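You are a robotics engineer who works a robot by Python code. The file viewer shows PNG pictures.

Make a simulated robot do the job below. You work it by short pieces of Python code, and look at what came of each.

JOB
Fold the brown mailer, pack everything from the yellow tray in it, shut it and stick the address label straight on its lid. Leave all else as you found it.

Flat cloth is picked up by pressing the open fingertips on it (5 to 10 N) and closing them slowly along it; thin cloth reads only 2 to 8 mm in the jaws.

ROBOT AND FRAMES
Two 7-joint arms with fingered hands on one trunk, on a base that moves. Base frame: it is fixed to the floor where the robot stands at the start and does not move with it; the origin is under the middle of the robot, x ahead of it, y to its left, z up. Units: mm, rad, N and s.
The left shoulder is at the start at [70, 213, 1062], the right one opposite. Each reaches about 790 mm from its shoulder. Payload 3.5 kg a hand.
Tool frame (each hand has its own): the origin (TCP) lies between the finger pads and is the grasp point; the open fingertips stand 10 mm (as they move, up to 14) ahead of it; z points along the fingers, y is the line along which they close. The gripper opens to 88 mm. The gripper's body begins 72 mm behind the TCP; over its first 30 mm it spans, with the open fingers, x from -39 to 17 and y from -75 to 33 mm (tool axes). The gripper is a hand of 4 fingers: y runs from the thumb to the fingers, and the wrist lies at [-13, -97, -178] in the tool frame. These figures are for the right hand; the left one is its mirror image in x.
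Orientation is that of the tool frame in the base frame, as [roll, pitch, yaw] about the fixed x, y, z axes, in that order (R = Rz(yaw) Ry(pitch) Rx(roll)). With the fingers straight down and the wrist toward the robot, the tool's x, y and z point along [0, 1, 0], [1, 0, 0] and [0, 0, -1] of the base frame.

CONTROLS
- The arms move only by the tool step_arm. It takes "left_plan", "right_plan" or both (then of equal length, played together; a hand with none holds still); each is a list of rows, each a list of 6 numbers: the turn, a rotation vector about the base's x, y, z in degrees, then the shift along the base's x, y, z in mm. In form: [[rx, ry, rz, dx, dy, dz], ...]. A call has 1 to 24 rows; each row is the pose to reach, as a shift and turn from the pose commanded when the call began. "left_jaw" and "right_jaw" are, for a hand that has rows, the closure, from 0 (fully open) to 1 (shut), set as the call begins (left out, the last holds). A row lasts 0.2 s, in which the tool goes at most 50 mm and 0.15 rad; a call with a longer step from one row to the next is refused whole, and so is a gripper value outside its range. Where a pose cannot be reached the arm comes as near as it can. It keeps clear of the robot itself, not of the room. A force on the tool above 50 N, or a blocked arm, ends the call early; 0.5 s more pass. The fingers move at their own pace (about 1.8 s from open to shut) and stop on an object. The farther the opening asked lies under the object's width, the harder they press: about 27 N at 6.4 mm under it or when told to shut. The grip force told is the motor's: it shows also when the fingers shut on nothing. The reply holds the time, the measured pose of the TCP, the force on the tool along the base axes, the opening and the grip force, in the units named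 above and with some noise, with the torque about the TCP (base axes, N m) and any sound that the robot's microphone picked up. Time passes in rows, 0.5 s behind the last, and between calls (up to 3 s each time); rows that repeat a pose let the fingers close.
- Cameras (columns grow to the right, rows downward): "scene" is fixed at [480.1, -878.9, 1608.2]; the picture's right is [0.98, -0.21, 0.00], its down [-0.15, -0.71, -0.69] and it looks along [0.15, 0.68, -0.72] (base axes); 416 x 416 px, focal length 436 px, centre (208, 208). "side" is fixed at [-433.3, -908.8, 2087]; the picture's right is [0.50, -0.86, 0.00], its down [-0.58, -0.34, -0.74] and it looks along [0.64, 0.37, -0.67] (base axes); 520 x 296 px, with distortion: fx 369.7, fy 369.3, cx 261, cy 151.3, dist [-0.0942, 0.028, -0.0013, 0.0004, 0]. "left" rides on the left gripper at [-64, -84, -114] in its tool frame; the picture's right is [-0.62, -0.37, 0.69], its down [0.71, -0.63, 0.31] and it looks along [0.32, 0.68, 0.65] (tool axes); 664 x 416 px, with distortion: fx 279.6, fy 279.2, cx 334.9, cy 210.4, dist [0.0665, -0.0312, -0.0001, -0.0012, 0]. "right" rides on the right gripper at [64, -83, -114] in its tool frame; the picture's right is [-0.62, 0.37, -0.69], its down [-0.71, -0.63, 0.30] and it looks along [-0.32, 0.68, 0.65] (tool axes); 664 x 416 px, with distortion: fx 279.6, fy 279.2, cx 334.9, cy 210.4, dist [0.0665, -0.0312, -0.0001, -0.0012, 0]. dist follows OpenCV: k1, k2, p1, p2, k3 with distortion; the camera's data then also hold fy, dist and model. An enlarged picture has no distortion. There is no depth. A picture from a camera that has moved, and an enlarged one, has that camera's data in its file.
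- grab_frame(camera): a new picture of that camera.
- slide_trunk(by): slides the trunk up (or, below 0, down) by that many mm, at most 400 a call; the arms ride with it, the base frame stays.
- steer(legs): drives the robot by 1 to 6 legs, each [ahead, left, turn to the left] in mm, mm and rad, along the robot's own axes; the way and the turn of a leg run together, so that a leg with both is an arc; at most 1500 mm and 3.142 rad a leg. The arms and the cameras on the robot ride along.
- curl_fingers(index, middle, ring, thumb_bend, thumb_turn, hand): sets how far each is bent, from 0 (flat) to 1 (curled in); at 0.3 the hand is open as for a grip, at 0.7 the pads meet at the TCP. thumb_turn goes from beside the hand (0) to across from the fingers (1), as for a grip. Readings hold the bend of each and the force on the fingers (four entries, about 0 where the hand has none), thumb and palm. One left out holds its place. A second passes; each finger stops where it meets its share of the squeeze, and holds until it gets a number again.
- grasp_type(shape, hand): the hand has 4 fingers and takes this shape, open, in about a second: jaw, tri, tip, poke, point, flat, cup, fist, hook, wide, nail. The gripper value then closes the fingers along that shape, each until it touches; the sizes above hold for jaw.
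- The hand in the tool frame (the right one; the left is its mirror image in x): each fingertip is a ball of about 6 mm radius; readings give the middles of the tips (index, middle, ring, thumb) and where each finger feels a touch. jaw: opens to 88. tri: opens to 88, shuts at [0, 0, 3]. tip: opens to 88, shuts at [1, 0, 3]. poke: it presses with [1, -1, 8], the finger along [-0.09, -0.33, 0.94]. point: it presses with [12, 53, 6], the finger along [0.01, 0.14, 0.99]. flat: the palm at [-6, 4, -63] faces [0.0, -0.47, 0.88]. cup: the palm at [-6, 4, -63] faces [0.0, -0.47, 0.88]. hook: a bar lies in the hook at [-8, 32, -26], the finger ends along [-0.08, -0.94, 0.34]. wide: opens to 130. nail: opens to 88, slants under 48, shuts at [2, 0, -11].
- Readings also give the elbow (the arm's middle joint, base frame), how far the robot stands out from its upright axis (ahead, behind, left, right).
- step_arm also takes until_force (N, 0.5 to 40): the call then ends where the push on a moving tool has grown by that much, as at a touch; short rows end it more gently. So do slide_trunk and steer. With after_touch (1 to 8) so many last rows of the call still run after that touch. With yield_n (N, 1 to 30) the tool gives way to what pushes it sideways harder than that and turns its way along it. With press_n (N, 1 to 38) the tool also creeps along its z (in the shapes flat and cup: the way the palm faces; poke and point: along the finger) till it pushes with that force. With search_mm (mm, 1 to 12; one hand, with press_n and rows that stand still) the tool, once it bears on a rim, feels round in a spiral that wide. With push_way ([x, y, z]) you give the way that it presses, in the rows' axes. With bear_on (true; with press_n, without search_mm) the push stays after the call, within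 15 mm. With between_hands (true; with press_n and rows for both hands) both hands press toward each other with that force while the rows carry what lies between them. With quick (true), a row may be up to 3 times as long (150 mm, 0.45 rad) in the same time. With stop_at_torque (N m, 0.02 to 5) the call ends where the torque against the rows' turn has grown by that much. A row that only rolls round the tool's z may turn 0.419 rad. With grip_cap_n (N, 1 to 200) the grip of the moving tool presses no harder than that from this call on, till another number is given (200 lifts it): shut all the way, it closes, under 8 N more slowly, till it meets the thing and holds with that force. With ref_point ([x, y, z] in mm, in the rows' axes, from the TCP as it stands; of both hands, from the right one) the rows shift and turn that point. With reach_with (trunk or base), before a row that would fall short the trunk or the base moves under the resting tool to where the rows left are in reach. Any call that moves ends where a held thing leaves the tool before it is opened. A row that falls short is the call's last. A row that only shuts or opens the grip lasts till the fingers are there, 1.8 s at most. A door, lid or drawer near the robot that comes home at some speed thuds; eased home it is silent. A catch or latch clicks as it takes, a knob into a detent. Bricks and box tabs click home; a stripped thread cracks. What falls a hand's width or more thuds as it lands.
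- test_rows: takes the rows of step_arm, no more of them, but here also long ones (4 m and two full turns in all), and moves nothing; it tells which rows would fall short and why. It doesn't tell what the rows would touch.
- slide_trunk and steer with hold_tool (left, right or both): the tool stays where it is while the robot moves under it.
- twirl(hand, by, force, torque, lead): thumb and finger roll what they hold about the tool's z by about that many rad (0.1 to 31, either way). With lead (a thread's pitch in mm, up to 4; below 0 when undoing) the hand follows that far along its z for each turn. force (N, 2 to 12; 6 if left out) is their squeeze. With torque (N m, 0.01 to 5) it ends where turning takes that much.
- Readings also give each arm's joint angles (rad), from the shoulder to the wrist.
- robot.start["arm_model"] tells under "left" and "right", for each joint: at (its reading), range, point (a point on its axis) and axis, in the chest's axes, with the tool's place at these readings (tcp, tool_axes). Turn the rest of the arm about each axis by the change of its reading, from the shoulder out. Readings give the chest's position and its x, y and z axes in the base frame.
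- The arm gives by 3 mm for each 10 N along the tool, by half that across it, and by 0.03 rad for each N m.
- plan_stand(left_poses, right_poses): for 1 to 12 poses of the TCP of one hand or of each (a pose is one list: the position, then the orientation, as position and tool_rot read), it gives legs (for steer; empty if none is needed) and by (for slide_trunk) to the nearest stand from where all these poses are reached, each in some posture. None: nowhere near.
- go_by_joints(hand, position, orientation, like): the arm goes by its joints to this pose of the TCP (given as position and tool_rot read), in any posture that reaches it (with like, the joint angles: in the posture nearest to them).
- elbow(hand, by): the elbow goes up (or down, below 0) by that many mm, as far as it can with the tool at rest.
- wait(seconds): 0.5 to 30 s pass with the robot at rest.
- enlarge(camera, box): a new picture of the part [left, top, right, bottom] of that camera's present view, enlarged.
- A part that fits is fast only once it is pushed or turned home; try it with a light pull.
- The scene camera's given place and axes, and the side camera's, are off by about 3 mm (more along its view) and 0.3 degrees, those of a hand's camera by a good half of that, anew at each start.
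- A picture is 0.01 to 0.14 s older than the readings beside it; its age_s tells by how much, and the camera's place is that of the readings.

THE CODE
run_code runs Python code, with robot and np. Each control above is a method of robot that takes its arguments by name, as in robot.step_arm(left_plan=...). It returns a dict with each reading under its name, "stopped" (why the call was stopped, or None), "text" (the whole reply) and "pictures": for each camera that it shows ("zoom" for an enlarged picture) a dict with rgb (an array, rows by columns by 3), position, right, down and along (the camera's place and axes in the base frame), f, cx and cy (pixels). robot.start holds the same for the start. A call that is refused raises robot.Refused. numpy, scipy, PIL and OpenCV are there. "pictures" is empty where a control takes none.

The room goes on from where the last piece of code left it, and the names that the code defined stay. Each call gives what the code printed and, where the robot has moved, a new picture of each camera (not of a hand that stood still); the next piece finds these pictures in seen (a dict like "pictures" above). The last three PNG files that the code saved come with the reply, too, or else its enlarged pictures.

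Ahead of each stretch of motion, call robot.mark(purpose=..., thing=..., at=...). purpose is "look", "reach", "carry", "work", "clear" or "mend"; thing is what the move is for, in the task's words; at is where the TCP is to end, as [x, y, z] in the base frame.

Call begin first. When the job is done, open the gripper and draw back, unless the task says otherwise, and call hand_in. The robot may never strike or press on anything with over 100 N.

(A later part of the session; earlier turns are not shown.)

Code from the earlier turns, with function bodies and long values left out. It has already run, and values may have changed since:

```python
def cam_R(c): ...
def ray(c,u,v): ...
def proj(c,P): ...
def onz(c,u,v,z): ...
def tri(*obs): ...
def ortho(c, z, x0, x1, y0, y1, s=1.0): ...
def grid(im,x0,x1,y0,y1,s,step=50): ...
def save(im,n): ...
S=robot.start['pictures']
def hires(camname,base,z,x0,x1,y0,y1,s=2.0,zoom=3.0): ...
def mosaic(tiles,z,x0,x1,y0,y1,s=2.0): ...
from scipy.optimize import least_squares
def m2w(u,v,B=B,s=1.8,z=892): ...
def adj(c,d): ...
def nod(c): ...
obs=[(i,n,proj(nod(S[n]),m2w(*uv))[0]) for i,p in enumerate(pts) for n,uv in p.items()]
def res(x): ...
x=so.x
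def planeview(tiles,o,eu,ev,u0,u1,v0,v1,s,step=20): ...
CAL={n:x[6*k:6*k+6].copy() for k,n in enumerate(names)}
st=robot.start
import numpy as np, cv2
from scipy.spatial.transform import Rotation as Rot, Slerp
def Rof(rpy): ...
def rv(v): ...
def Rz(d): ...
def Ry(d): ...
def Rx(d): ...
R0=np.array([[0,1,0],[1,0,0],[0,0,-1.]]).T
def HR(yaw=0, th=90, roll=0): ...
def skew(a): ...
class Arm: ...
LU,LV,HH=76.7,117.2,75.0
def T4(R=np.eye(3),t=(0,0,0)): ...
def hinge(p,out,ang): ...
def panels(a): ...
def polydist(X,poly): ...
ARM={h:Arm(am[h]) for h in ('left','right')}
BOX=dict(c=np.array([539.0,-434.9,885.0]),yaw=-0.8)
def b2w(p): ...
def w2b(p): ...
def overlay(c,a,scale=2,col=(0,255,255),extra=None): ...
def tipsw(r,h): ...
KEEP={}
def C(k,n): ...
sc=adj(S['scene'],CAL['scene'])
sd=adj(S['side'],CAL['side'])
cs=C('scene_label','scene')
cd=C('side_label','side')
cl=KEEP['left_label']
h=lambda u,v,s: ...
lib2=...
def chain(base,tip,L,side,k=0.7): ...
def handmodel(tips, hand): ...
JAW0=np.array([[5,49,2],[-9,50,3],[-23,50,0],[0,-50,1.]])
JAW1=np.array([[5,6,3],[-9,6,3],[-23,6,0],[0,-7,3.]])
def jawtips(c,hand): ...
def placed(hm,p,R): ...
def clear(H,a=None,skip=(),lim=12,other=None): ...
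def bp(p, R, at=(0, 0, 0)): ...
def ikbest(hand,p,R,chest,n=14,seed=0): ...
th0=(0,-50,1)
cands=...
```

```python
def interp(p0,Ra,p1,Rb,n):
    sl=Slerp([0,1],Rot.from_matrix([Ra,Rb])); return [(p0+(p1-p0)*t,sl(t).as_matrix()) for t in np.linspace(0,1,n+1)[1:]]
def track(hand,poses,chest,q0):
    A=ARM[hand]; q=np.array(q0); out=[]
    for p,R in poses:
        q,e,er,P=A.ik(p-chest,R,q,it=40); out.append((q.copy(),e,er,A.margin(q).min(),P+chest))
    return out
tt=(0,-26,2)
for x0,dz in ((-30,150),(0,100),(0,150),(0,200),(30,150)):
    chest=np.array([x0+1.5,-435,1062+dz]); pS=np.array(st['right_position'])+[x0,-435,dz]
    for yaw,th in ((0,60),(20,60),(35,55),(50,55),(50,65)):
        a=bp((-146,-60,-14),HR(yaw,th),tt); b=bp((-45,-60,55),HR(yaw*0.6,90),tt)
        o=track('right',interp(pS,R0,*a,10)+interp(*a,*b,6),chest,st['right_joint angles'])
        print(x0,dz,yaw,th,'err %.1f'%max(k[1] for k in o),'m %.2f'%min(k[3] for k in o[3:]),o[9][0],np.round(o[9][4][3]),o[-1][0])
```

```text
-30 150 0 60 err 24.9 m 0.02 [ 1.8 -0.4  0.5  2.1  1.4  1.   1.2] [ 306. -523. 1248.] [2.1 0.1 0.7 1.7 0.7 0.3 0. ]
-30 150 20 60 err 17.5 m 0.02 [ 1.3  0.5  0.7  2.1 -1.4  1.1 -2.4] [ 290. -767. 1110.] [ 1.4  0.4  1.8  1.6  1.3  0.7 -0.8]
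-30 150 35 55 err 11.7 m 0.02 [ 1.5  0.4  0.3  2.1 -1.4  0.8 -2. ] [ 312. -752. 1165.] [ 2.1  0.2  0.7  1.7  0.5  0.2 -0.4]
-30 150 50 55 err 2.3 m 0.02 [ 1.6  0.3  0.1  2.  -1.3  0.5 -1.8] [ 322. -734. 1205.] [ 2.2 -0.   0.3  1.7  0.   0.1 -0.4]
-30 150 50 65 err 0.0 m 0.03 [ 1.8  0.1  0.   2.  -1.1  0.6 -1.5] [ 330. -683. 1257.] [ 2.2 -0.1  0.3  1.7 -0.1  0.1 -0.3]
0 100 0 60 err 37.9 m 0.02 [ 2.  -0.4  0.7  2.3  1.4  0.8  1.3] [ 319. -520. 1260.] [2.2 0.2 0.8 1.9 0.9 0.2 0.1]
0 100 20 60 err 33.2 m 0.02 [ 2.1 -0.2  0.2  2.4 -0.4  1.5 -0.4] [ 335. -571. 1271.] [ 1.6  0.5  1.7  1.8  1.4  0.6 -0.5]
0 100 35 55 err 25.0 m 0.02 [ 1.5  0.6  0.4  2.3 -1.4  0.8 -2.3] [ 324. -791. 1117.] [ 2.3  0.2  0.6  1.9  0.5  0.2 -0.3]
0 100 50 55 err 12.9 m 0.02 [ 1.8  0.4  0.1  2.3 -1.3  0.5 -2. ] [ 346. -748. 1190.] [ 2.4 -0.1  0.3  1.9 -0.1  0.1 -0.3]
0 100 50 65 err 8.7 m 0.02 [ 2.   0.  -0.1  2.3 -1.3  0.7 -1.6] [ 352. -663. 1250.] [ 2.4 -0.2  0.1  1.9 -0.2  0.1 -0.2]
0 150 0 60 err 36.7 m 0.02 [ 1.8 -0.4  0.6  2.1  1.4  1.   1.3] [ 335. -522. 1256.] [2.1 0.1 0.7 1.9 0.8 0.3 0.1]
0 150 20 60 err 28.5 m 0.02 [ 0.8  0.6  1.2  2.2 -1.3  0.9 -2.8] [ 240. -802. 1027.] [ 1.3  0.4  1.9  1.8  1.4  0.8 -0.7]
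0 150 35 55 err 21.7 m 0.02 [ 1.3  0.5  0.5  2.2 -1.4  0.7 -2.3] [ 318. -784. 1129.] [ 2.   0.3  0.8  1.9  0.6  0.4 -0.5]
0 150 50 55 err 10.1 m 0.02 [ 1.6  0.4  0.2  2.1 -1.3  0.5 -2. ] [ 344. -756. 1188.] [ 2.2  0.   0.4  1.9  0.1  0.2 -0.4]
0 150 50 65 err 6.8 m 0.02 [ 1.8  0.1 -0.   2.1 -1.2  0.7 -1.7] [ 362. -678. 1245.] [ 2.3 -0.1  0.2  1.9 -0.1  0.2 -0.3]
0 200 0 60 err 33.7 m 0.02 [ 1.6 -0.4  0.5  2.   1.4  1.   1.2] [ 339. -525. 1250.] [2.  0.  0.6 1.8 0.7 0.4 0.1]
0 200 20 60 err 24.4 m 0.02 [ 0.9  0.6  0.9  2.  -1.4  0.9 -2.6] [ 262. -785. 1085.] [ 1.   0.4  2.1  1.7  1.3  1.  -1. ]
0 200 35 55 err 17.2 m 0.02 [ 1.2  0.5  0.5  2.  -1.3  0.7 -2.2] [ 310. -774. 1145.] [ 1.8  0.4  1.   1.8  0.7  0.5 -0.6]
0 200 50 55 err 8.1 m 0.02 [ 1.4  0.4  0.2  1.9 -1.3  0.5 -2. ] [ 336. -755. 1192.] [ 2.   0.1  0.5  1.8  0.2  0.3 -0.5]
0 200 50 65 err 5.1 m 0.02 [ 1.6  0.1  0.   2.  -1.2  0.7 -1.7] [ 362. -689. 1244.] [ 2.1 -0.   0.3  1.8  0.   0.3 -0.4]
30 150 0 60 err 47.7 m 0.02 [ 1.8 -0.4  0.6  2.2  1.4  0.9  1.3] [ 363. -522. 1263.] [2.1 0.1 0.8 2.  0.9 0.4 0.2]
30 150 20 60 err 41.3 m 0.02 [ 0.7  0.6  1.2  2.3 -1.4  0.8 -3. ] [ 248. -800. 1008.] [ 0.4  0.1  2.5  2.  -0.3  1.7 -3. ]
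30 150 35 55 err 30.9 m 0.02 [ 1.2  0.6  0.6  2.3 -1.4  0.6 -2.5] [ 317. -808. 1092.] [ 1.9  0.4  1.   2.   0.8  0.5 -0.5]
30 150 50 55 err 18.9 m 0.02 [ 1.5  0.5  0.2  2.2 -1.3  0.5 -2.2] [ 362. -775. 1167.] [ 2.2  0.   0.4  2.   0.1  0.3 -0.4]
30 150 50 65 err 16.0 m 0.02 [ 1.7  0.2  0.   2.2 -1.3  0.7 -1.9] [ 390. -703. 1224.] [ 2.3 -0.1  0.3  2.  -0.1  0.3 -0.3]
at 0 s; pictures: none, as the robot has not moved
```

```python
def lowest(hand,tips,R): 
    t=np.array(tips)@R.T; return t[:,2].min()-6, np.round(t[:,2]-t[:,2].min(),1)
for c in (0,0.5,1):
  hm=handmodel(jawtips(c,'left'),'left')
  for yaw,th,roll in ((-90,90,0),(-75,90,0),(-60,90,0),(-90,90,-15),(-75,90,-15),(-90,80,-15)):
    R=HR(yaw,th,roll); lo,d=lowest('left',jawtips(c,'left'),R)
    best=[]
    for u in (-20,-10,0,10):
        p,Rw=bp((u,50,-lo),R); H=placed(hm,p,Rw)
        mF=max([a for a in range(80,140,2) if all(not clear(H,dict(F=b),skip=('base','table','SL','B','lid'),lim=3) for b in range(80,a+1,6))]+[0])
        mB=max([a for a in range(80,140,2) if not clear(H,dict(B=a),skip=('base','table','SL','F'),lim=3) and a<135]+[0])
        best.append((u,mF,mB))
    print(c,yaw,th,roll,d,best)
```

```text
0 -90 90 0 [1. 0. 3. 2.] [(-20, 120, 100), (-10, 132, 96), (0, 138, 94), (10, 138, 90)]
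0 -75 90 0 [1. 0. 3. 2.] [(-20, 114, 106), (-10, 126, 104), (0, 132, 100), (10, 138, 98)]
0 -60 90 0 [1. 0. 3. 2.] [(-20, 108, 114), (-10, 120, 110), (0, 126, 108), (10, 138, 102)]
0 -90 90 -15 [5.3 0.7 0.  5. ] [(-20, 132, 86), (-10, 138, 82), (0, 138, 80), (10, 138, 0)]
0 -75 90 -15 [5.3 0.7 0.  5. ] [(-20, 126, 94), (-10, 138, 90), (0, 138, 88), (10, 138, 84)]
0 -90 80 -15 [16.9 12.5 11.8  0. ] [(-20, 132, 86), (-10, 138, 84), (0, 138, 80), (10, 138, 0)]
0.5 -90 90 0 [0.5 0.  3.  1. ] [(-20, 120, 100), (-10, 132, 96), (0, 138, 94), (10, 138, 90)]
0.5 -75 90 0 [0.5 0.  3.  1. ] [(-20, 114, 106), (-10, 126, 104), (0, 132, 100), (10, 138, 98)]
0.5 -60 90 0 [0.5 0.  3.  1. ] [(-20, 108, 114), (-10, 120, 110), (0, 126, 108), (10, 138, 102)]
0.5 -90 90 -15 [4.8 0.7 0.  4. ] [(-20, 132, 86), (-10, 138, 82), (0, 138, 80), (10, 138, 0)]
0.5 -75 90 -15 [4.8 0.7 0.  4. ] [(-20, 126, 94), (-10, 138, 90), (0, 138, 88), (10, 138, 84)]
0.5 -90 80 -15 [10.2  6.2  5.4  0. ] [(-20, 132, 86), (-10, 138, 84), (0, 138, 80), (10, 138, 0)]
1 -90 90 0 [0. 0. 3. 0.] [(-20, 120, 100), (-10, 132, 96), (0, 138, 94), (10, 138, 90)]
1 -75 90 0 [0. 0. 3. 0.] [(-20, 120, 106), (-10, 126, 104), (0, 138, 100), (10, 138, 98)]
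1 -60 90 0 [0. 0. 3. 0.] [(-20, 114, 114), (-10, 120, 110), (0, 132, 108), (10, 138, 102)]
1 -90 90 -15 [4.3 0.7 0.  3.1] [(-20, 132, 86), (-10, 138, 82), (0, 138, 80), (10, 138, 0)]
1 -75 90 -15 [4.3 0.7 0.  3.1] [(-20, 132, 94), (-10, 138, 90), (0, 138, 88), (10, 138, 84)]
1 -90 80 -15 [4.4 0.8 0.  0.9] [(-20, 132, 86), (-10, 138, 84), (0, 138, 80), (10, 138, 0)]
at 0 s; pictures: none, as the robot has not moved
```

```python
for x0,dz in ((-70,60),(-70,120),(-90,0),(-90,60),(-90,120),(-110,60)):
    chest=np.array([x0+1.5,-435,1062+dz]); pS=np.array(st['right_position'])+[x0,-435,dz]; pL=np.array(st['left_position'])+[x0,-435,dz]
    o=track('left',interp(pL,R0,*bp((-12,50,9),HR(-60,90)),10),chest,st['left_joint angles']); print('L',x0,dz,'err %.1f'%max(k[1] for k in o),'m %.2f'%min(k[3] for k in o[3:]),o[-1][0])
    for yaw,th in ((0,60),(20,60),(35,60),(45,60)):
        a=bp((-146,-50,-14),HR(yaw,th),tt); b=bp((-45,-50,55),HR(yaw*0.6,85),tt)
        o=track('right',interp(pS,R0,*a,10)+interp(*a,*b,6),chest,st['right_joint angles'])
        print('   ',yaw,th,'err %.1f'%max(k[1] for k in o),'m %.2f'%min(k[3] for k in o[3:]),o[9][0],np.round(o[9][4][3]),o[-1][0])
```

```text
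L -70 60 err 0.0 m 0.42 [ 2.   0.2  0.5  1.3 -0.  -0.4 -1.1]
    0 60 err 10.1 m 0.02 [ 2.1 -0.4  0.7  2.1  1.4  0.8  1.2] [ 245. -524. 1234.] [ 2.2  0.1  0.8  1.6  0.8  0.1 -0. ]
    20 60 err 5.4 m 0.02 [ 2.3 -0.3  0.3  2.3  0.3  1.2  0.2] [ 231. -557. 1284.] [ 2.4 -0.1  0.4  1.7  0.3  0.  -0. ]
    35 60 err 0.0 m 0.03 [ 2.1 -0.1 -0.   2.2 -1.   0.9 -1.1] [ 262. -620. 1256.] [ 2.4 -0.1  0.3  1.7  0.   0.  -0.1]
    45 60 err 0.0 m 0.07 [ 2.1  0.  -0.   2.1 -1.1  0.7 -1.2] [ 267. -651. 1249.] [ 2.4 -0.2  0.2  1.7 -0.1  0.  -0.2]
L -70 120 err 0.0 m 0.46 [ 1.9  0.2  0.5  1.3 -0.1 -0.4 -1.1]
    0 60 err 9.9 m 0.02 [ 1.9 -0.4  0.6  2.   1.4  0.9  1.2] [ 263. -522. 1236.] [ 2.1  0.   0.7  1.6  0.7  0.2 -0. ]
    20 60 err 4.3 m 0.02 [ 2.  -0.2  0.3  2.1 -0.   1.3 -0.2] [ 273. -591. 1282.] [ 2.1  0.1  0.6  1.6  0.5  0.2 -0.2]
    35 60 err 0.0 m 0.03 [ 1.9  0.   0.   2.1 -1.1  1.  -1.3] [ 289. -648. 1247.] [ 2.2 -0.   0.4  1.7  0.2  0.2 -0.2]
    45 60 err 0.0 m 0.07 [ 1.9  0.1  0.   2.  -1.1  0.7 -1.4] [ 288. -670. 1245.] [ 2.2 -0.1  0.3  1.6 -0.   0.1 -0.3]
L -90 0 err 0.0 m 0.41 [ 2.1  0.2  0.5  1.2  0.  -0.6 -1. ]
    0 60 err 0.3 m 0.02 [ 2.4 -0.3  0.6  2.2  1.1  0.7  0.9] [ 179. -529. 1248.] [ 2.3  0.   0.7  1.5  0.7 -0.1 -0.1]
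    20 60 err 0.0 m 0.03 [ 2.5 -0.3  0.2  2.3  0.   1.   0.1] [ 163. -547. 1273.] [ 2.5 -0.1  0.4  1.6  0.2 -0.1 -0. ]
    35 60 err 0.0 m 0.09 [ 2.4 -0.2 -0.1  2.2 -0.9  0.8 -0.7] [ 196. -582. 1255.] [ 2.5 -0.2  0.1  1.6 -0.1 -0.2 -0. ]
    45 60 err 0.0 m 0.13 [ 2.3 -0.1 -0.1  2.1 -1.   0.6 -1. ] [ 211. -620. 1245.] [ 2.5 -0.2  0.1  1.6 -0.3 -0.2 -0.1]
L -90 60 err 0.0 m 0.44 [ 2.   0.2  0.5  1.2 -0.  -0.5 -1. ]
    0 60 err 2.4 m 0.02 [ 2.1 -0.4  0.6  2.1  1.3  0.8  1. ] [ 222. -527. 1243.] [ 2.2  0.   0.7  1.5  0.7  0.1 -0.1]
    20 60 err 0.0 m 0.03 [ 2.3 -0.3  0.2  2.2  0.1  1.1  0.1] [ 209. -550. 1283.] [ 2.3 -0.1  0.4  1.6  0.2 -0.  -0. ]
    35 60 err 0.0 m 0.08 [ 2.2 -0.1 -0.1  2.1 -0.9  0.9 -0.9] [ 239. -608. 1260.] [ 2.3 -0.1  0.2  1.6 -0.  -0.  -0.1]
    45 60 err 0.0 m 0.12 [ 2.1 -0.  -0.1  2.  -1.1  0.7 -1.1] [ 247. -641. 1250.] [ 2.3 -0.2  0.2  1.6 -0.2 -0.  -0.2]
L -90 120 err 0.0 m 0.47 [ 1.8  0.1  0.5  1.1 -0.1 -0.5 -1.1]
    0 60 err 3.9 m 0.02 [ 1.9 -0.4  0.5  1.9  1.4  0.9  1.1] [ 245. -527. 1237.] [ 2.1  0.   0.7  1.5  0.7  0.2 -0. ]
    20 60 err 0.0 m 0.03 [ 2.  -0.2  0.2  2.1  0.   1.2 -0.1] [ 247. -571. 1285.] [ 2.1 -0.   0.5  1.6  0.3  0.1 -0.1]
    35 60 err 0.0 m 0.07 [ 1.9 -0.1 -0.   2.  -1.   0.9 -1.1] [ 266. -631. 1255.] [ 2.2 -0.1  0.4  1.6  0.1  0.1 -0.2]
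    45 60 err 0.0 m 0.11 [ 1.9  0.  -0.   1.9 -1.1  0.7 -1.2] [ 268. -658. 1249.] [ 2.2 -0.1  0.2  1.5 -0.1  0.1 -0.3]
L -110 60 err 0.0 m 0.45 [ 1.9  0.1  0.5  1.  -0.1 -0.6 -1. ]
    0 60 err 0.0 m 0.03 [ 2.1 -0.3  0.6  2.   1.1  0.8  0.9] [ 201. -531. 1249.] [ 2.2 -0.   0.6  1.4  0.7  0.  -0.1]
    20 60 err 0.0 m 0.06 [ 2.3 -0.3  0.2  2.1 -0.   1.1  0.1] [ 191. -551. 1280.] [ 2.3 -0.1  0.4  1.5  0.2 -0.1 -0.1]
    35 60 err 0.0 m 0.12 [ 2.2 -0.2 -0.1  2.  -0.9  0.9 -0.8] [ 218. -601. 1260.] [ 2.3 -0.2  0.2  1.5 -0.  -0.1 -0.1]
    45 60 err 0.0 m 0.16 [ 2.1 -0.  -0.1  2.  -1.   0.7 -1. ] [ 227. -634. 1249.] [ 2.3 -0.2  0.1  1.5 -0.2 -0.1 -0.2]
at 0 s; pictures: none, as the robot has not moved
```

```python
lib3=r'''
LAST={'r':robot.start}; CMD={}
def meas(h,r=None):
    r=r or LAST['r']; return np.array(r[h+'_position'],float),Rof(r[h+'_tool_rot'])
def sync(*hs):
    for h in (hs or ('left','right')): CMD[h]=meas(h)
def chest(): 
    r=LAST['r']; return np.array(r['chest position'],float)
def got(r,show=True):
    LAST['r']=r
    if show: rep(r)
    return r
def rep(r=None,hs=('left','right')):
    r=r or LAST['r']; first=r['text'].split('\n')
    print('t',r.get('clock'),'stopped:',r['stopped'],'|',[l for l in first if ':' not in l[:34] or 'sound' in l or 'heard' in l])
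    for h in hs:
        p,R=meas(h,r); print(' ',h,'box',w2b(p),'rpy',np.degrees(r[h+'_tool_rot']),'F',np.array(r[h+'_ft_force']),'w',r[h+'_gripper_width'],'ff',r[h+'_finger forces'],'q',np.round(r[h+'_joint angles'],2).tolist())
def dense(way,n=30):
    out=[way[0]]
    for a,b in zip(way[:-1],way[1:]): out+=interp(*a,*b,n)
    return out
def smooth(d,k):
    if k<=0: return d
    P=np.array([p for p,R in d]); Q=Rot.from_matrix([R for p,R in d]).as_quat()
    for i in range(1,len(Q)):
        if Q[i]@Q[i-1]<0: Q[i]*=-1
    out=[]
    for i in range(len(d)):
        w=min(k,i,len(d)-1-i); q=Q[i-w:i+w+1].mean(0); out.append((P[i-w:i+w+1].mean(0),Rot.from_quat(q/np.linalg.norm(q)).as_matrix()))
    return out
def cost(d,mm,rad):
    c=[0.]
    for (p,R),(q,S_) in zip(d[:-1],d[1:]): c.append(c[-1]+max(np.linalg.norm(q-p)/mm,np.linalg.norm(Rot.from_matrix(S_@R.T).as_rotvec())/rad,1e-7))
    return np.array(c)
def sample(d,c,n,ease=True):
    t=np.linspace(0,1,n+1)[1:]
    if ease: t=t-0.25*np.sin(2*np.pi*t)/(2*np.pi)
    s=np.clip(t*c[-1],0,c[-1]); P=np.array([p for p,R in d]); sl=Slerp(c,Rot.from_matrix([R for p,R in d]))
    return [(np.array([np.interp(x,c,P[:,k]) for k in range(3)]),sl(x).as_matrix()) for x in s]
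def plan(ways,mm=36,rad=0.11,blend=8,ease=True,n=None):
    D={h:smooth(dense([CMD[h]]+list(w)),blend) for h,w in ways.items()}; Cc={h:cost(d,mm,rad) for h,d in D.items()}
    n=n or max(1,int(np.ceil(max(c[-1] for c in Cc.values()))))
    return {h:sample(D[h],Cc[h],n,ease) for h in D}
def torows(h,poses):
    p0,Ra=CMD[h]; return [[*np.degrees(Rot.from_matrix(R@Ra.T).as_rotvec()).tolist(),*(p-p0).tolist()] for p,R in poses]
def test(pl):
    n=len(next(iter(pl.values()))); idx=np.unique(np.round(np.linspace(0,n-1,min(n,24))).astype(int))
    r=robot.test_rows(**{h+'_plan':torows(h,[v[i] for i in idx]) for h,v in pl.items()}); print('test:',r['text']); return r
def run(pl,show=True,**kw):
    n=len(next(iter(pl.values()))); k=int(np.ceil(n/24)); cuts=np.round(np.linspace(0,n,k+1)).astype(int)
    for a,b in zip(cuts[:-1],cuts[1:]):
        r=robot.step_arm(**{h+'_plan':torows(h,v[a:b]) for h,v in pl.items()},**kw); got(r,False)
        if r['stopped'] or 'press_n' in kw or 'yield_n' in kw: sync(*pl.keys())
        else:
            for h,v in pl.items(): CMD[h]=v[b-1]
        if r['stopped']: break
    if show: rep(r)
    return r
def mark(purpose,thing,at): robot.mark(purpose=purpose,thing=thing,at=[round(float(v),1) for v in at])
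def HM(h): return handmodel(LAST['r'][h+'_fingertips'],h)
def check(pl,a,hms=None,skip=(),lim=8):
    hms=hms or {}; n=len(next(iter(pl.values())))
    for h,v in pl.items():
        o='left' if h=='right' else 'right'; hm=hms.get(h) or HM(h); ho=hms.get(o) or HM(o)
        tr=track(h,v,chest(),LAST['r'][h+'_joint angles'])
        print(h,n,'rows; ik err %.1f margin %.2f'%(max(k[1] for k in tr),min(k[3] for k in tr)),'q end',tr[-1][0])
        for i,(p,R) in enumerate(v):
            c=clear(placed(hm,p,R),a(i) if callable(a) else a,skip,lim,placed(ho,*(pl[o][i] if o in pl else CMD[o])))
            if c: print('  ',i,c)
'''
open('lib3.py','w').write(lib3); exec(lib3)
mark('reach','brown mailer',np.array(st['left_position'])+[-120,-437,0])
r=got(robot.steer(legs=[[-120,-437,0]])); print(r['text']); sync()
```

```text
t 3.3 stopped: None | []
  left box [-95.8   8.3 284. ] rpy [-179.9   -0.2   89.9] F [ 0.7  0.1 -0.4] w 87.6 ff [0.1, 0.0, 0.1, 0.1, 0.0, 0.1] q [2.73, -0.22, 0.55, 1.08, 0.64, -0.92, -0.08]
  right box [-274.1 -410.5  191.8] rpy [-179.9   -0.2   89.8] F [-0.2 -0.2 -0.1] w 87.5 ff [0.1, 0.0, 0.0, 0.1, 0.0, 0.0] q [2.96, -0.08, -1.12, 2.0, -0.92, -0.53, -0.35]
clock: 3.3
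left_position: [443.3, -425.3, 1169.0]
left_tool_rot: [-3.14, -0.004, 1.569]
left_ft_force: [0.7, 0.1, -0.4]
left_wrist_torque: [0.03, 0.01, -0.01]
left_gripper_width: 87.6
left_grasp_force: 0.1
left_shape: jaw
left_bend: [0.3, 0.3, 0.3, 0.3, 0.97]
left_finger forces: [0.1, 0.0, 0.1, 0.1, 0.0, 0.1]
left_fingertips: [[-5.3, 48.8, 2.1], [8.6, 50.6, 3.0], [23.1, 49.8, 0.2], [-0.2, -50.0, 1.1]]
left_joint angles: [2.731, -0.22, 0.545, 1.084, 0.642, -0.925, -0.077]
left_elbow: [84.5, -294.6, 1316.9]
right_position: [259.2, -841.5, 1076.8]
right_tool_rot: [-3.139, -0.004, 1.568]
right_ft_force: [-0.2, -0.2, -0.1]
right_wrist_torque: [0.02, -0.03, 0.02]
right_gripper_width: 87.5
right_grasp_force: 0.0
right_shape: jaw
right_bend: [0.3, 0.3, 0.3, 0.3, 0.97]
right_finger forces: [0.1, 0.0, 0.0, 0.1, 0.0, 0.0]
right_fingertips: [[4.9, 48.6, 2.6], [-8.8, 50.2, 3.5], [-22.5, 50.1, 0.5], [-0.5, -50.1, 1.7]]
right_joint angles: [2.964, -0.082, -1.119, 1.998, -0.916, -0.529, -0.351]
right_elbow: [14.5, -642.1, 1352.4]
trunk travel left (down, up): [-625.0, 215.0]
robot x, y, heading: [-119.6, -427.0, -0.009]
stands out: [627.0, 265.0, 274.0, 472.0]
chest position: [-117.9, -430.3, 1061.7]
chest axes: [[1.0, -0.0033, -0.0023], [0.0033, 1.0, 0.0019], [0.0023, -0.0019, 1.0]]
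at 3 s; pictures: scene, right, left, side
```

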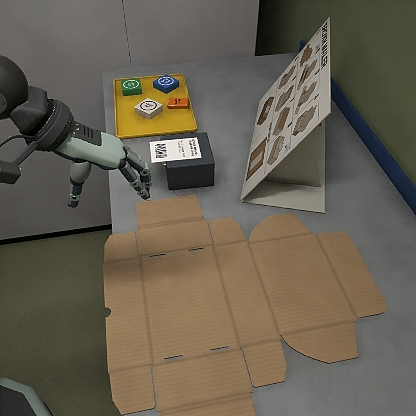

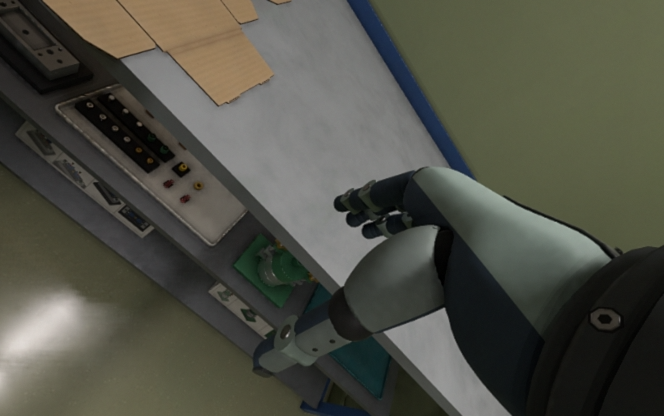

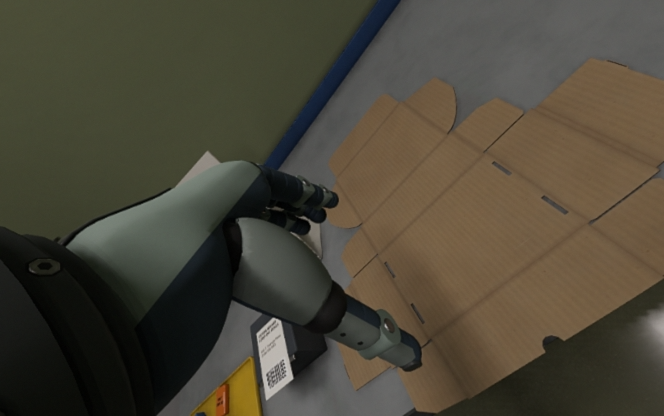

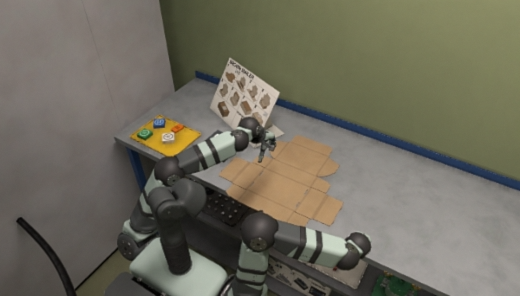

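```python
S1=dict(seen)
B2=(360,720,-730,-130)
T1=hires('left',S1['left'],885,*B2,zoom=2.5)
save(grid(mosaic(T1,885,*B2,s=1.8),*B2,1.8),'m_left.png')
zz=robot.enlarge(camera='scene',box=[60,140,160,220])['pictures']['zoom']
KEEP['tipsL1']=zz; KEEP['tipsL1_w']=tipsw(r,'left')
save(overlay(adj(zz,CAL['scene']),{},2,extra=tipsw(r,'left')),'v1.png')
save(overlay(S1['left'],{},1.6,extra=tipsw(r,'left')),'v2.png')
```

```text
at 3 s; pictures: m_left.png, v1.png, v2.png
```

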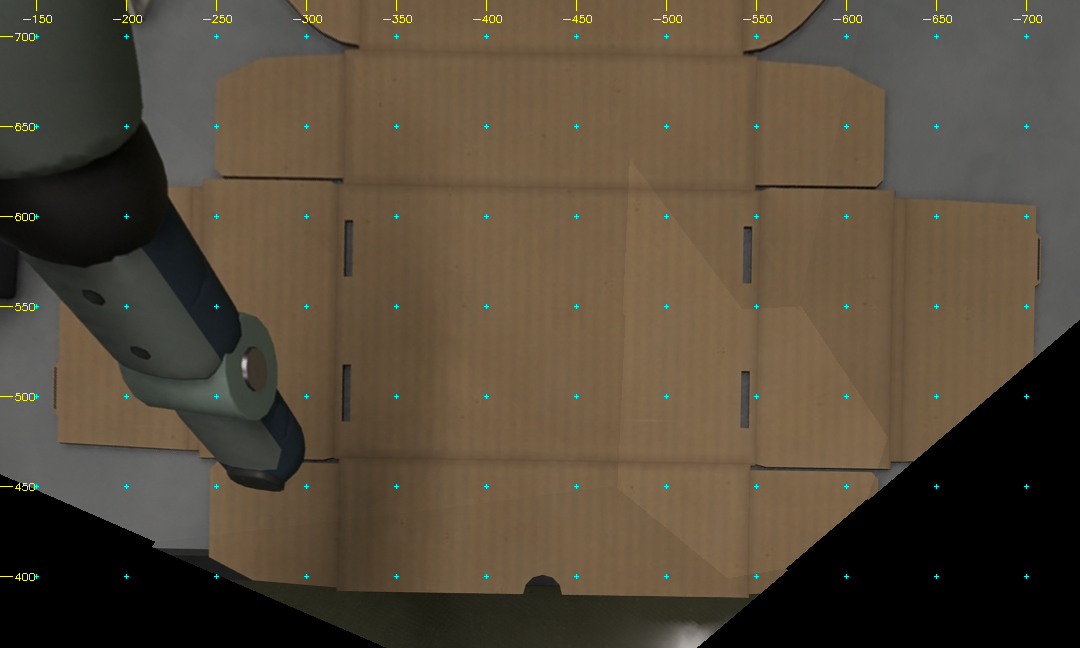

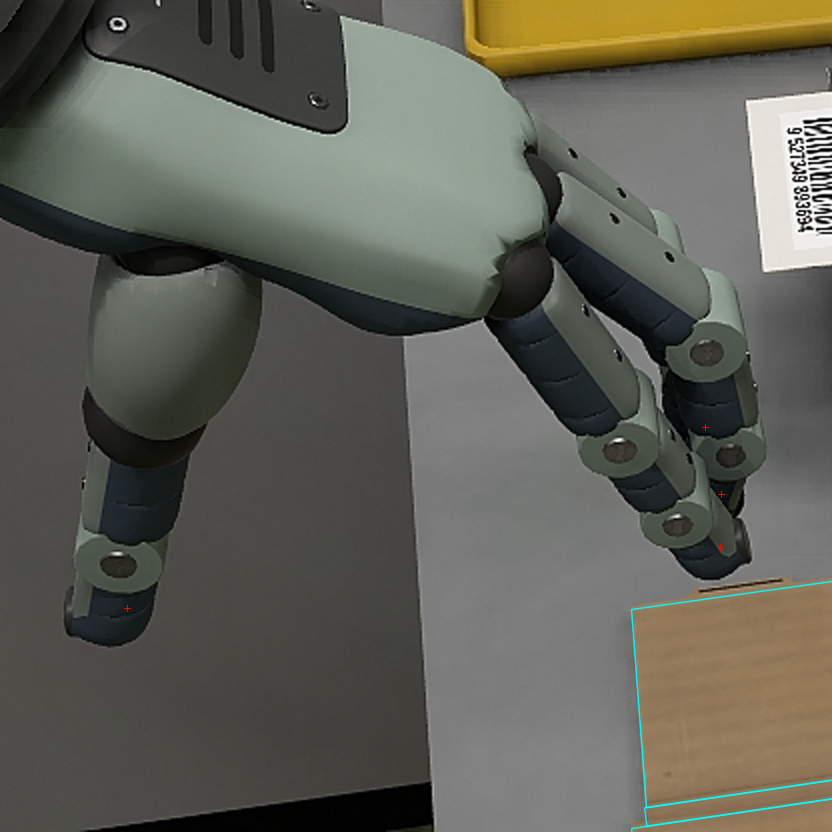

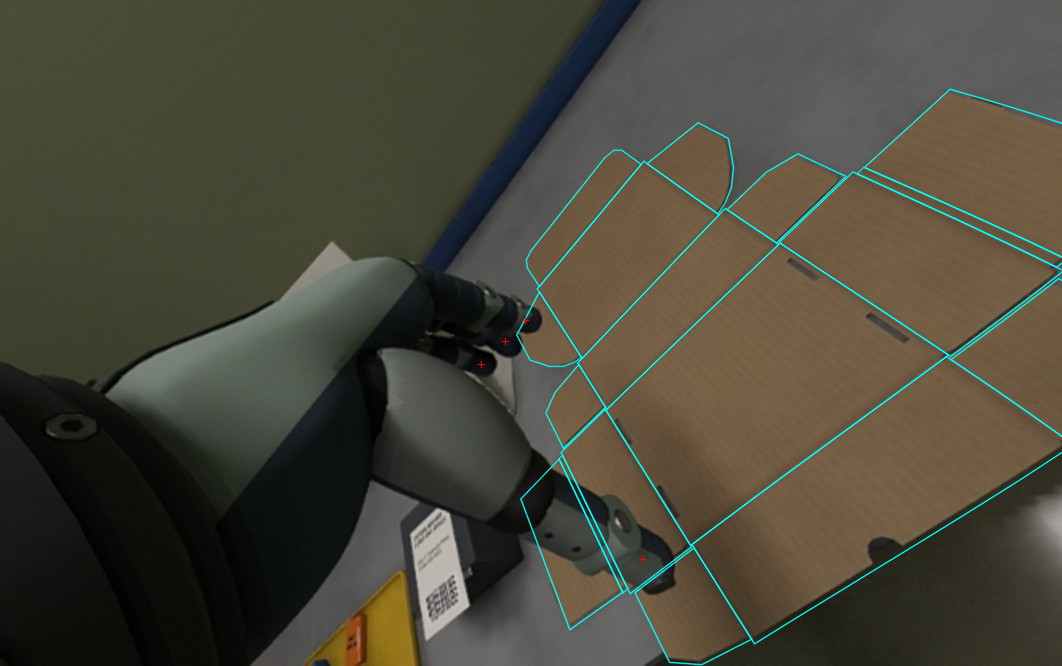

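```python
BOX['c']=np.array([539.5,-434.3,885.0])
cR=0.45; ttR=jawtips(cR,'right')[3]
holdL=bp((-10,52,9),HR(-60,90))
preL=(holdL[0]+[0,0,12],holdL[1])
preR=bp((-178,-72,-10),HR(30,58),ttR)
viaR=bp((-215,-150,50),HR(24,64),ttR)
pl=plan({'left':[(holdL[0]+[-15,10,90],Rz(10)@holdL[1]),preL],'right':[viaR,preR]},blend=14)
check(pl,{},{'right':handmodel(jawtips(cR,'right'),'right')},lim=12); t=test(pl)
```

```text
left 12 rows; ik err 0.0 margin 0.22 q end [ 2.   0.1  0.5  1.  -0.  -0.8 -1. ]
   11 {'base': ('middle3', 12.0)}
right 12 rows; ik err 0.0 margin 0.04 q end [ 2.4 -0.2 -0.1  2.3 -0.9  0.9 -0.8]
test: every row is in reach
left fingertips at the last pose, as now bent (base frame): [[548.0, -426.0, 904.0], [560.0, -420.0, 903.0], [573.0, -413.0, 906.0], [504.0, -337.0, 905.0]]
right fingertips at the last pose, as now bent (base frame): [[417.0, -466.0, 919.0], [425.0, -477.0, 918.0], [431.0, -490.0, 921.0], [346.0, -511.0, 867.0]]
at 3 s; pictures: scene, side
```

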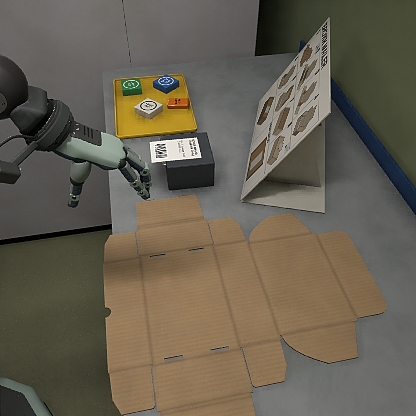

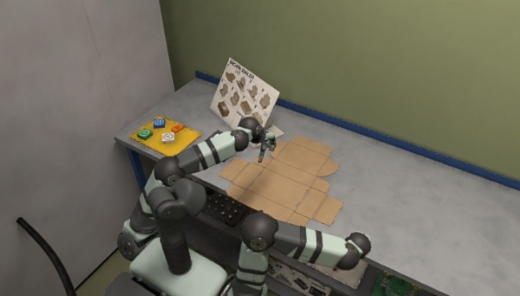

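```python
mark('reach','brown mailer: base panel and front wall',preL[0])
r=run(pl,right_jaw=cR)
print(r['right_fingertips'])
mark('work','brown mailer: hold the base panel down',holdL[0])
pl=plan({'left':[(holdL[0]-[0,0,7],holdL[1])]},mm=3,ease=False)
r=run(pl,until_force=4); print(r['text']); print(tipsw(r,'left'))
```

```text
t 6.8 stopped: None | ["left joints allow a turn about the tool's z of: [0.349, -1.571]", "right joints allow a turn about the tool's z of: [0.0, -2.094]"]
  left box [-11.4  55.   22.2] rpy [179.7   0.2  29.1] F [ 0.  -0.5  1. ] w 87.6 ff [0.1, 0.0, 0.1, 0.1, 0.0, 0.0] q [2.06, 0.11, 0.46, 1.0, -0.11, -0.73, -0.92]
  right box [-153.   -59.     8.2] rpy [147.9  -0.2 119.2] F [ 0.5 -0.5  1. ] w 49.4 ff [0.1, 0.1, 0.1, 0.0, 0.0, 0.0] q [2.4, -0.15, -0.1, 2.26, -0.9, 0.9, -0.77]
[[4.8, 31.3, 3.5], [-9.4, 29.9, 3.1], [-22.9, 31.4, -0.1], [-0.3, -30.9, 3.1]]
t 8.9 stopped: stopped in row 7 (left hand): the force on the tool changed by as much as was asked; the commanded pose now lies on the row's line, as far along as the tool got | ["left joints allow a turn about the tool's z of: [0.349, -1.571]"]
  left box [-10.6  51.5   5.4] rpy [179.3   0.2  29.1] F [-0.2 -0.2  0.4] w 87.6 ff [0.1, 0.5, 0.0, 0.0, 0.0, 0.0] q [2.03, 0.11, 0.46, 1.01, -0.12, -0.7, -0.93]
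  right box [-152.7  -59.     7.8] rpy [147.9  -0.2 119.2] F [ 0.3 -0.1 -0.1] w 49.4 ff [0.1, 0.1, 0.1, 0.0, 0.0, 0.0] q [2.4, -0.15, -0.1, 2.26, -0.9, 0.9, -0.77]
clock: 8.9
left_position: [529.6, -382.7, 890.4]
left_tool_rot: [3.129, 0.003, 0.508]
left_ft_force: [-0.2, -0.2, 0.4]
left_wrist_torque: [-0.02, -0.03, 0.01]
left_gripper_width: 87.6
left_grasp_force: 0.0
left_shape: jaw
left_bend: [0.3, 0.3, 0.3, 0.3, 0.97]
left_finger forces: [0.1, 0.5, 0.0, 0.0, 0.0, 0.0]
left_fingertips: [[-5.3, 48.8, 2.1], [8.6, 50.6, 3.0], [23.1, 49.8, 0.2], [-0.2, -50.0, 1.1]]
left_touch: [-, [7.4, 51.6, 10.4], -, -]
left_joint angles: [2.03, 0.106, 0.461, 1.009, -0.12, -0.695, -0.927]
left_elbow: [228.2, -195.2, 1168.6]
right_position: [386.0, -491.2, 892.8]
right_tool_rot: [2.582, -0.003, 2.08]
right_ft_force: [0.3, -0.1, -0.1]
right_wrist_torque: [0.0, 0.0, 0.02]
right_gripper_width: 49.4
right_grasp_force: 0.1
right_shape: jaw
right_bend: [0.47, 0.48, 0.48, 0.48, 1.0]
right_finger forces: [0.1, 0.1, 0.1, 0.0, 0.0, 0.0]
right_fingertips: [[4.8, 31.3, 3.5], [-9.4, 29.9, 3.1], [-22.9, 31.4, -0.1], [-0.3, -30.9, 3.1]]
right_joint angles: [2.403, -0.15, -0.098, 2.264, -0.899, 0.895, -0.773]
right_elbow: [167.9, -599.8, 1260.2]
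left joints allow a turn about the tool's z of: [0.349, -1.571]
trunk travel left (down, up): [-626.0, 214.0]
robot x, y, heading: [-119.6, -427.1, -0.009]
stands out: [705.0, 265.0, 300.0, 273.0]
chest position: [-116.4, -428.2, 1061.7]
chest axes: [[1.0, -0.0032, -0.0036], [0.0032, 1.0, -0.0001], [0.0036, 0.0001, 1.0]]
stopped in row 7 (left hand): the force on the tool changed by as much as was asked; the commanded pose now lies on the row's line, as far along as the tool got
[[ 548.7 -427.9  888.9]
 [ 561.7 -422.8  888. ]
 [ 574.  -415.   890.8]
 [ 505.1 -339.1  888.7]]
at 9 s; pictures: scene, right, left, side
```

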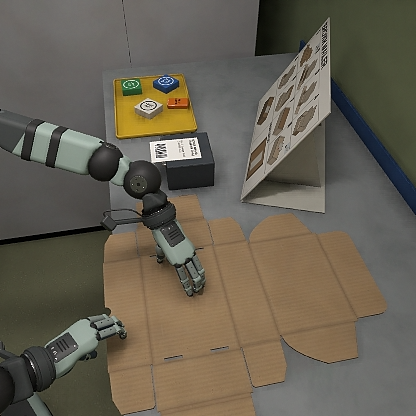

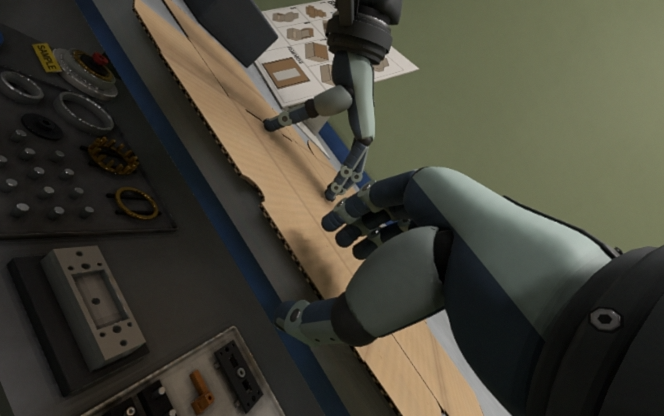

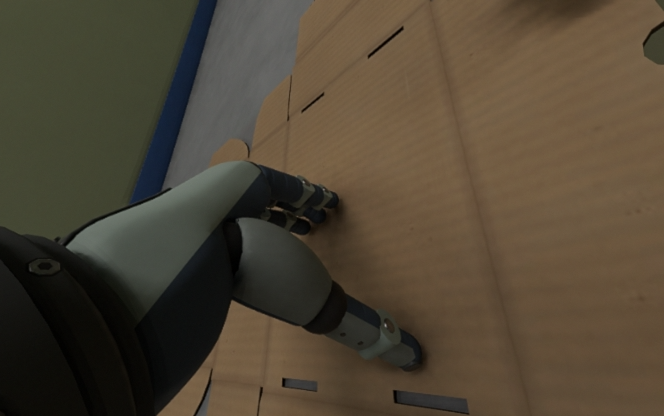

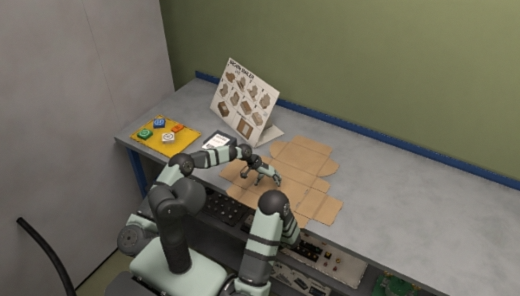

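```python
r=got(robot.step_arm(left_plan=[[0]*6]*4,press_n=12,bear_on=True)); sync('left'); print(r['text'][-500:])
S2={k:robot.grab_frame(camera=k)['pictures'][k] for k in ('left','right')}
B3=(380,720,-640,-280)
T2=hires('left',S2['left'],880.3,*B3,zoom=1.6)
save(grid(mosaic(T2,880.3,*B3,s=2.5),*B3,2.5),'m_left2.png')
```

```text
t 10.2 stopped: None | ["left joints allow a turn about the tool's z of: [0.349, -1.571]"]
  left box [-10.4  53.1   6.3] rpy [178.9  -0.2  29.2] F [-0.9  1.1 12.2] w 87.7 ff [0.1, 11.2, 0.1, 0.0, 0.7, 0.0] q [2.02, 0.11, 0.46, 1.0, -0.13, -0.69, -0.93]
  right box [-153.9  -58.6    8.5] rpy [147.9  -0.1 119.1] F [ 0.5 -0.7  0.2] w 49.4 ff [0.1, 0.0, 0.1, 0.0, 0.1, 0.1] q [2.4, -0.15, -0.1, 2.26, -0.9, 0.89, -0.77]
 3.5], [-9.4, 29.9, 3.1], [-22.9, 31.4, -0.1], [-0.3, -30.9, 3.1]]
right_joint angles: [2.402, -0.152, -0.098, 2.258, -0.895, 0.894, -0.768]
right_elbow: [167.9, -599.8, 1260.2]
left joints allow a turn about the tool's z of: [0.349, -1.571]
trunk travel left (down, up): [-626.0, 214.0]
robot x, y, heading: [-119.7, -427.1, -0.009]
stands out: [705.0, 265.0, 300.0, 273.0]
chest position: [-119.1, -426.2, 1062.4]
chest axes: [[1.0, -0.0031, -0.0016], [0.0031, 1.0, -0.0003], [0.0016, 0.0003, 1.0]]
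at 10 s; pictures: scene, side, m_left2.png
```

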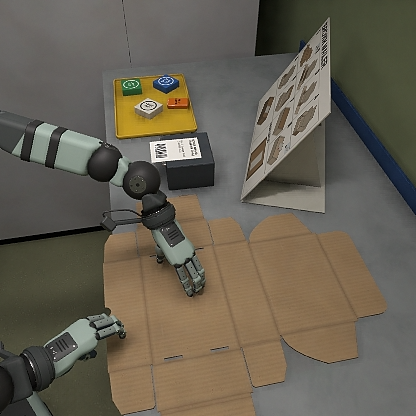

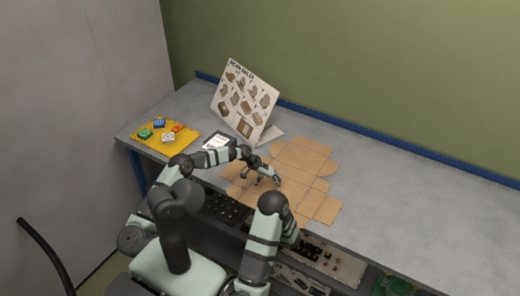

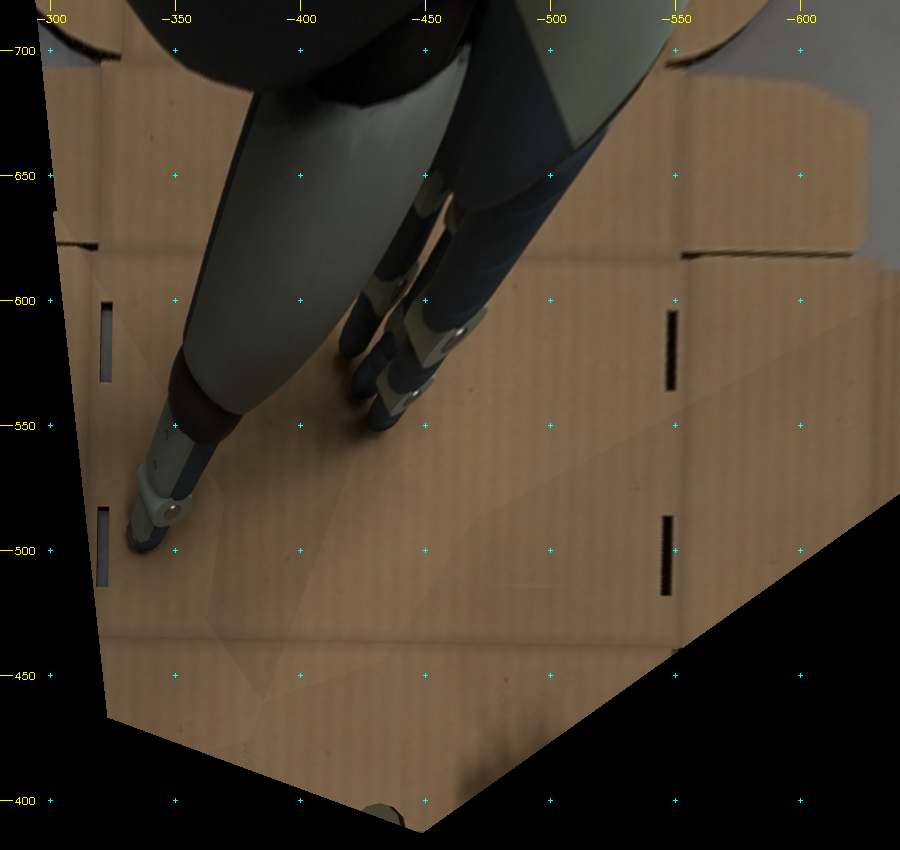

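```python
# points: 0 LB,1 LF,2 RB,3 RF slots; 4.. as before
views={'scene':(nod(S['scene']),'scene'),'right':(nod(S['right']),'right'),'side':(nod(S['side']),'side'),'l1':(nod(S1['left']),'left'),'l2':(nod(S2['left']),'left')}
obs2=list(obs)
for i,uv in {0:(348.5,248.5),1:(346.5,393),2:(747.5,255),3:(745,399.5),7:(59,442),10:(748,597),12:(542,575),13:(216,74)}.items():
    obs2.append((i,'l1',proj(views['l1'][0],m2w(*uv,B=B2,s=1.8,z=885))[0]))
for i,uv in {0:(106,342),1:(102.7,547),2:(671.7,350.5),3:(667,555.7)}.items():
    obs2.append((i,'l2',proj(views['l2'][0],m2w(*uv,B=B3,s=2.5,z=880.3))[0]))
mounts=['scene','right','side','left']; hv=['right','l1','l2']
def res(x):
    cs={}
    for n,(c,m) in views.items():
        c=adj(c,x[6*mounts.index(m):6*mounts.index(m)+6])
        if n in hv: c=adj(c,x[24+6*hv.index(n):30+6*hv.index(n)])
        cs[n]=c
    z=x[42]; P=x[43:].reshape(-1,2); r=[(z-880.7)/0.6]
    for i,n,uv in obs2: r+=list((proj(cs[n],[P[i,0],P[i,1],z])[0]-uv)/(0.5 if n=='l2' else 0.25))
    for k,n in enumerate(mounts):
        f=0.55 if n in('right','left') else 1
        r+=list(x[6*k:6*k+3]/(f*np.array([3,3,6])))+list(x[6*k+3:6*k+6]/(f*np.radians(0.3)))
    for k in range(3): r+=list(x[24+6*k:27+6*k]/0.8)+list(x[27+6*k:30+6*k]/np.radians(0.1))
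    # left fingertips seen by the scene camera
    zc=adj(KEEP['tipsL1'],x[0:6])
    for j,uv in ((0,(711,547)),(3,(111,609))): r+=list((proj(zc,KEEP['tipsL1_w'][j])[0]-np.array(uv)/2)/3.0)
    return np.array(r)
x0=np.r_[np.zeros(42),881,x[19:]]
so=least_squares(res,x0,x_scale='jac'); X=so.x
print('z',X[42],'cost',so.cost)
for k,n in enumerate(mounts): print(n,X[6*k:6*k+3],np.round(np.degrees(X[6*k+3:6*k+6]),2).tolist())
P=X[43:].reshape(-1,2); print(P); print(np.abs(so.fun).max(),so.fun[-4:])
print('centre',P[:4].mean(0),'slots',np.linalg.norm(P[0]-P[2]),np.linalg.norm(P[0]-P[1]),'len',np.linalg.norm(P[6]-P[10]),'wid',np.linalg.norm(P[7]-P[9]))
Pold=x[19:].reshape(-1,2); print('old',np.linalg.norm(Pold[6]-Pold[10]),np.linalg.norm(Pold[7]-Pold[9]))
```

```text
z 881.0654150599537 cost 15.609915886689105
scene [2.3 0.8 5. ] [0.36, -0.23, 0.18]
right [-2.7 -0.9 -1. ] [-0.0, -0.11, -0.08]
side [-0.3  1.1  0.6] [0.05, -0.04, 0.04]
left [-0.9  0.3 -0.3] [0.15, -0.1, 0.07]
[[ 582.8 -321.5]
 [ 501.6 -320.3]
 [ 579.7 -545.6]
 [ 498.5 -544.3]
 [ 815.3 -263.7]
 [ 844.7 -330.1]
 [ 841.8 -545.3]
 [ 473.8 -158.9]
 [ 615.9 -160.7]
 [ 466.1 -705.7]
 [ 387.4 -546.4]
 [ 810.  -610.3]
 [ 399.4 -430.6]
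 [ 678.5 -247.1]]
2.082499347194812 [-0.2 -0.3  0.6 -0.5]
centre [ 540.7 -432.9] slots 224.1598966184767 81.24387213902942 len 454.3954660131079 wid 546.8876155628041
old 452.8934586233503 545.7067621596632
at 10 s; pictures: none, as the robot has not moved
```

```python
CAL={n:X[6*k:6*k+6].copy() for k,n in enumerate(mounts)}
BOX.update(c=np.array([540.7,-433.2,881.0]),yaw=-0.85)
def sub(H,pref): 
    k=np.array([any(n.startswith(p) for p in pref) for n in H[2]]); return H[0][k],H[1][k],H[2][k]
def pushed(H,key,a0,base=None,name=None,amax=200):
    Xb=w2b(H[0]); a=a0
    while a<amax:
        d=dict(base or {}); d[key]=a
        if (polydist(Xb,panels(d)[name or key])-H[1]-1.2).min()>0: return a
        a+=1
    return a
hmR=HM('right'); ttR=np.array(LAST['r']['right_fingertips'][3])
def fpose(al,rho,th,yaw,v=-72):
    return bp((-LU-rho*np.cos(np.radians(al)),v,rho*np.sin(np.radians(al))),HR(yaw,th),ttR)
wayF=[bp((-160,-72,-13),HR(30,58),ttR),bp((-146,-72,-12),HR(30,58),ttR)]+[fpose(al,rho,th,yw) for al,rho,th,yw in ((0,66,58,30),(15,63,60,29),(30,61,63,27),(45,60,67,25),(60,60,72,22),(75,60,77,19),(90,60,82,16),(104,60,86,14))]
pl=plan({'right':wayF},mm=9,rad=0.05,blend=10)
a=0; angs=[]
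for p,R in pl['right']:
    a=pushed(sub(placed(hmR,p,R),['thumb']),'F',a); angs.append(a)
print(angs)
check(pl,lambda i:dict(F=angs[i]),skip=(),lim=6); t=test(pl)
```

```text
[0, 0, 0, 2, 12, 19, 26, 34, 42, 51, 59, 66, 74, 81, 88, 94, 100, 106, 111]
right 19 rows; ik err 0.0 margin 0.28 q end [ 2.4 -0.   0.3  1.5  0.2 -0.2 -0.1]
   2 {'F': ('thumb3', 5.1)}
   3 {'F': ('thumb3', 0.4)}
   4 {'F': ('thumb2', 0.7), 'table': ('thumb3', 5.8)}
   5 {'F': ('thumb2', 0.6), 'table': ('thumb3', 3.8)}
   6 {'F': ('thumb2', 0.1)}
   7 {'F': ('thumb2', 0.5)}
   8 {'F': ('thumb2', 0.5)}
   9 {'F': ('thumb2', 1.3)}
   10 {'F': ('thumb2', 1.1)}
   11 {'F': ('thumb3', 0.7)}
   12 {'F': ('thumb3', 0.9)}
   13 {'F': ('thumb3', 0.6)}
   14 {'F': ('thumb3', 0.9)}
   15 {'F': ('thumb3', 0.6)}
   16 {'F': ('thumb3', 0.5)}
   17 {'F': ('thumb3', 0.7)}
   18 {'F': ('thumb3', 0.0)}
test: every row is in reach
right fingertips at the last pose, as now bent (base frame): [[539.0, -484.0, 943.0], [541.0, -498.0, 944.0], [545.0, -512.0, 947.0], [480.0, -503.0, 940.0]]
at 10 s; pictures: scene, side
```

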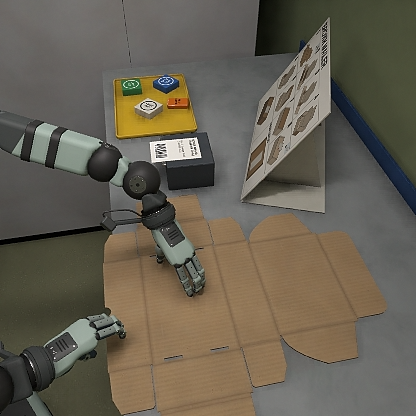

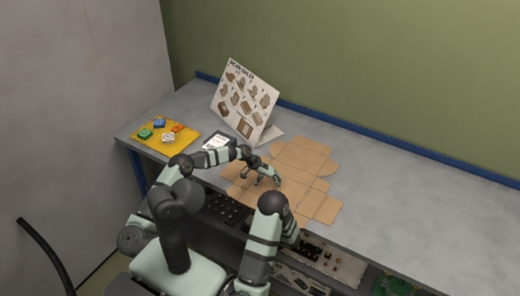

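```python
mark('work','brown mailer: fold the front wall up',pl['right'][-1][0])
r=run(pl); print(r['right_fingertips'], r.get('right_touch'), r['right_wrist_torque'])
```

```text
t 14.4 stopped: None | ["right joints allow a turn about the tool's z of: [0.175, -1.396]"]
  left box [-9.5 49.4 10.4] rpy [178.5  -0.6  29.4] F [ 3.6 -1.  12.3] w 82.8 ff [0.0, 11.2, 0.1, 0.1, 1.5, 0.0] q [2.02, 0.1, 0.46, 1.0, -0.13, -0.68, -0.93]
  right box [-31.9 -62.9  64.8] rpy [175.9  -0.1 103. ] F [-3.4 -0.1  0.9] w 48.1 ff [0.1, 0.0, 0.0, 0.1, 3.0, 0.0] q [2.46, -0.19, 0.12, 1.5, -0.06, -0.22, 0.05]
[[4.8, 31.3, 3.5], [-9.4, 29.9, 3.1], [-22.9, 31.4, -0.1], [0.1, -30.2, 2.0]] [None, None, None, [0.1, -25.9, 3.7]] [-0.03, 0.05, -0.01]
at 14 s; pictures: scene, right, left, side
```

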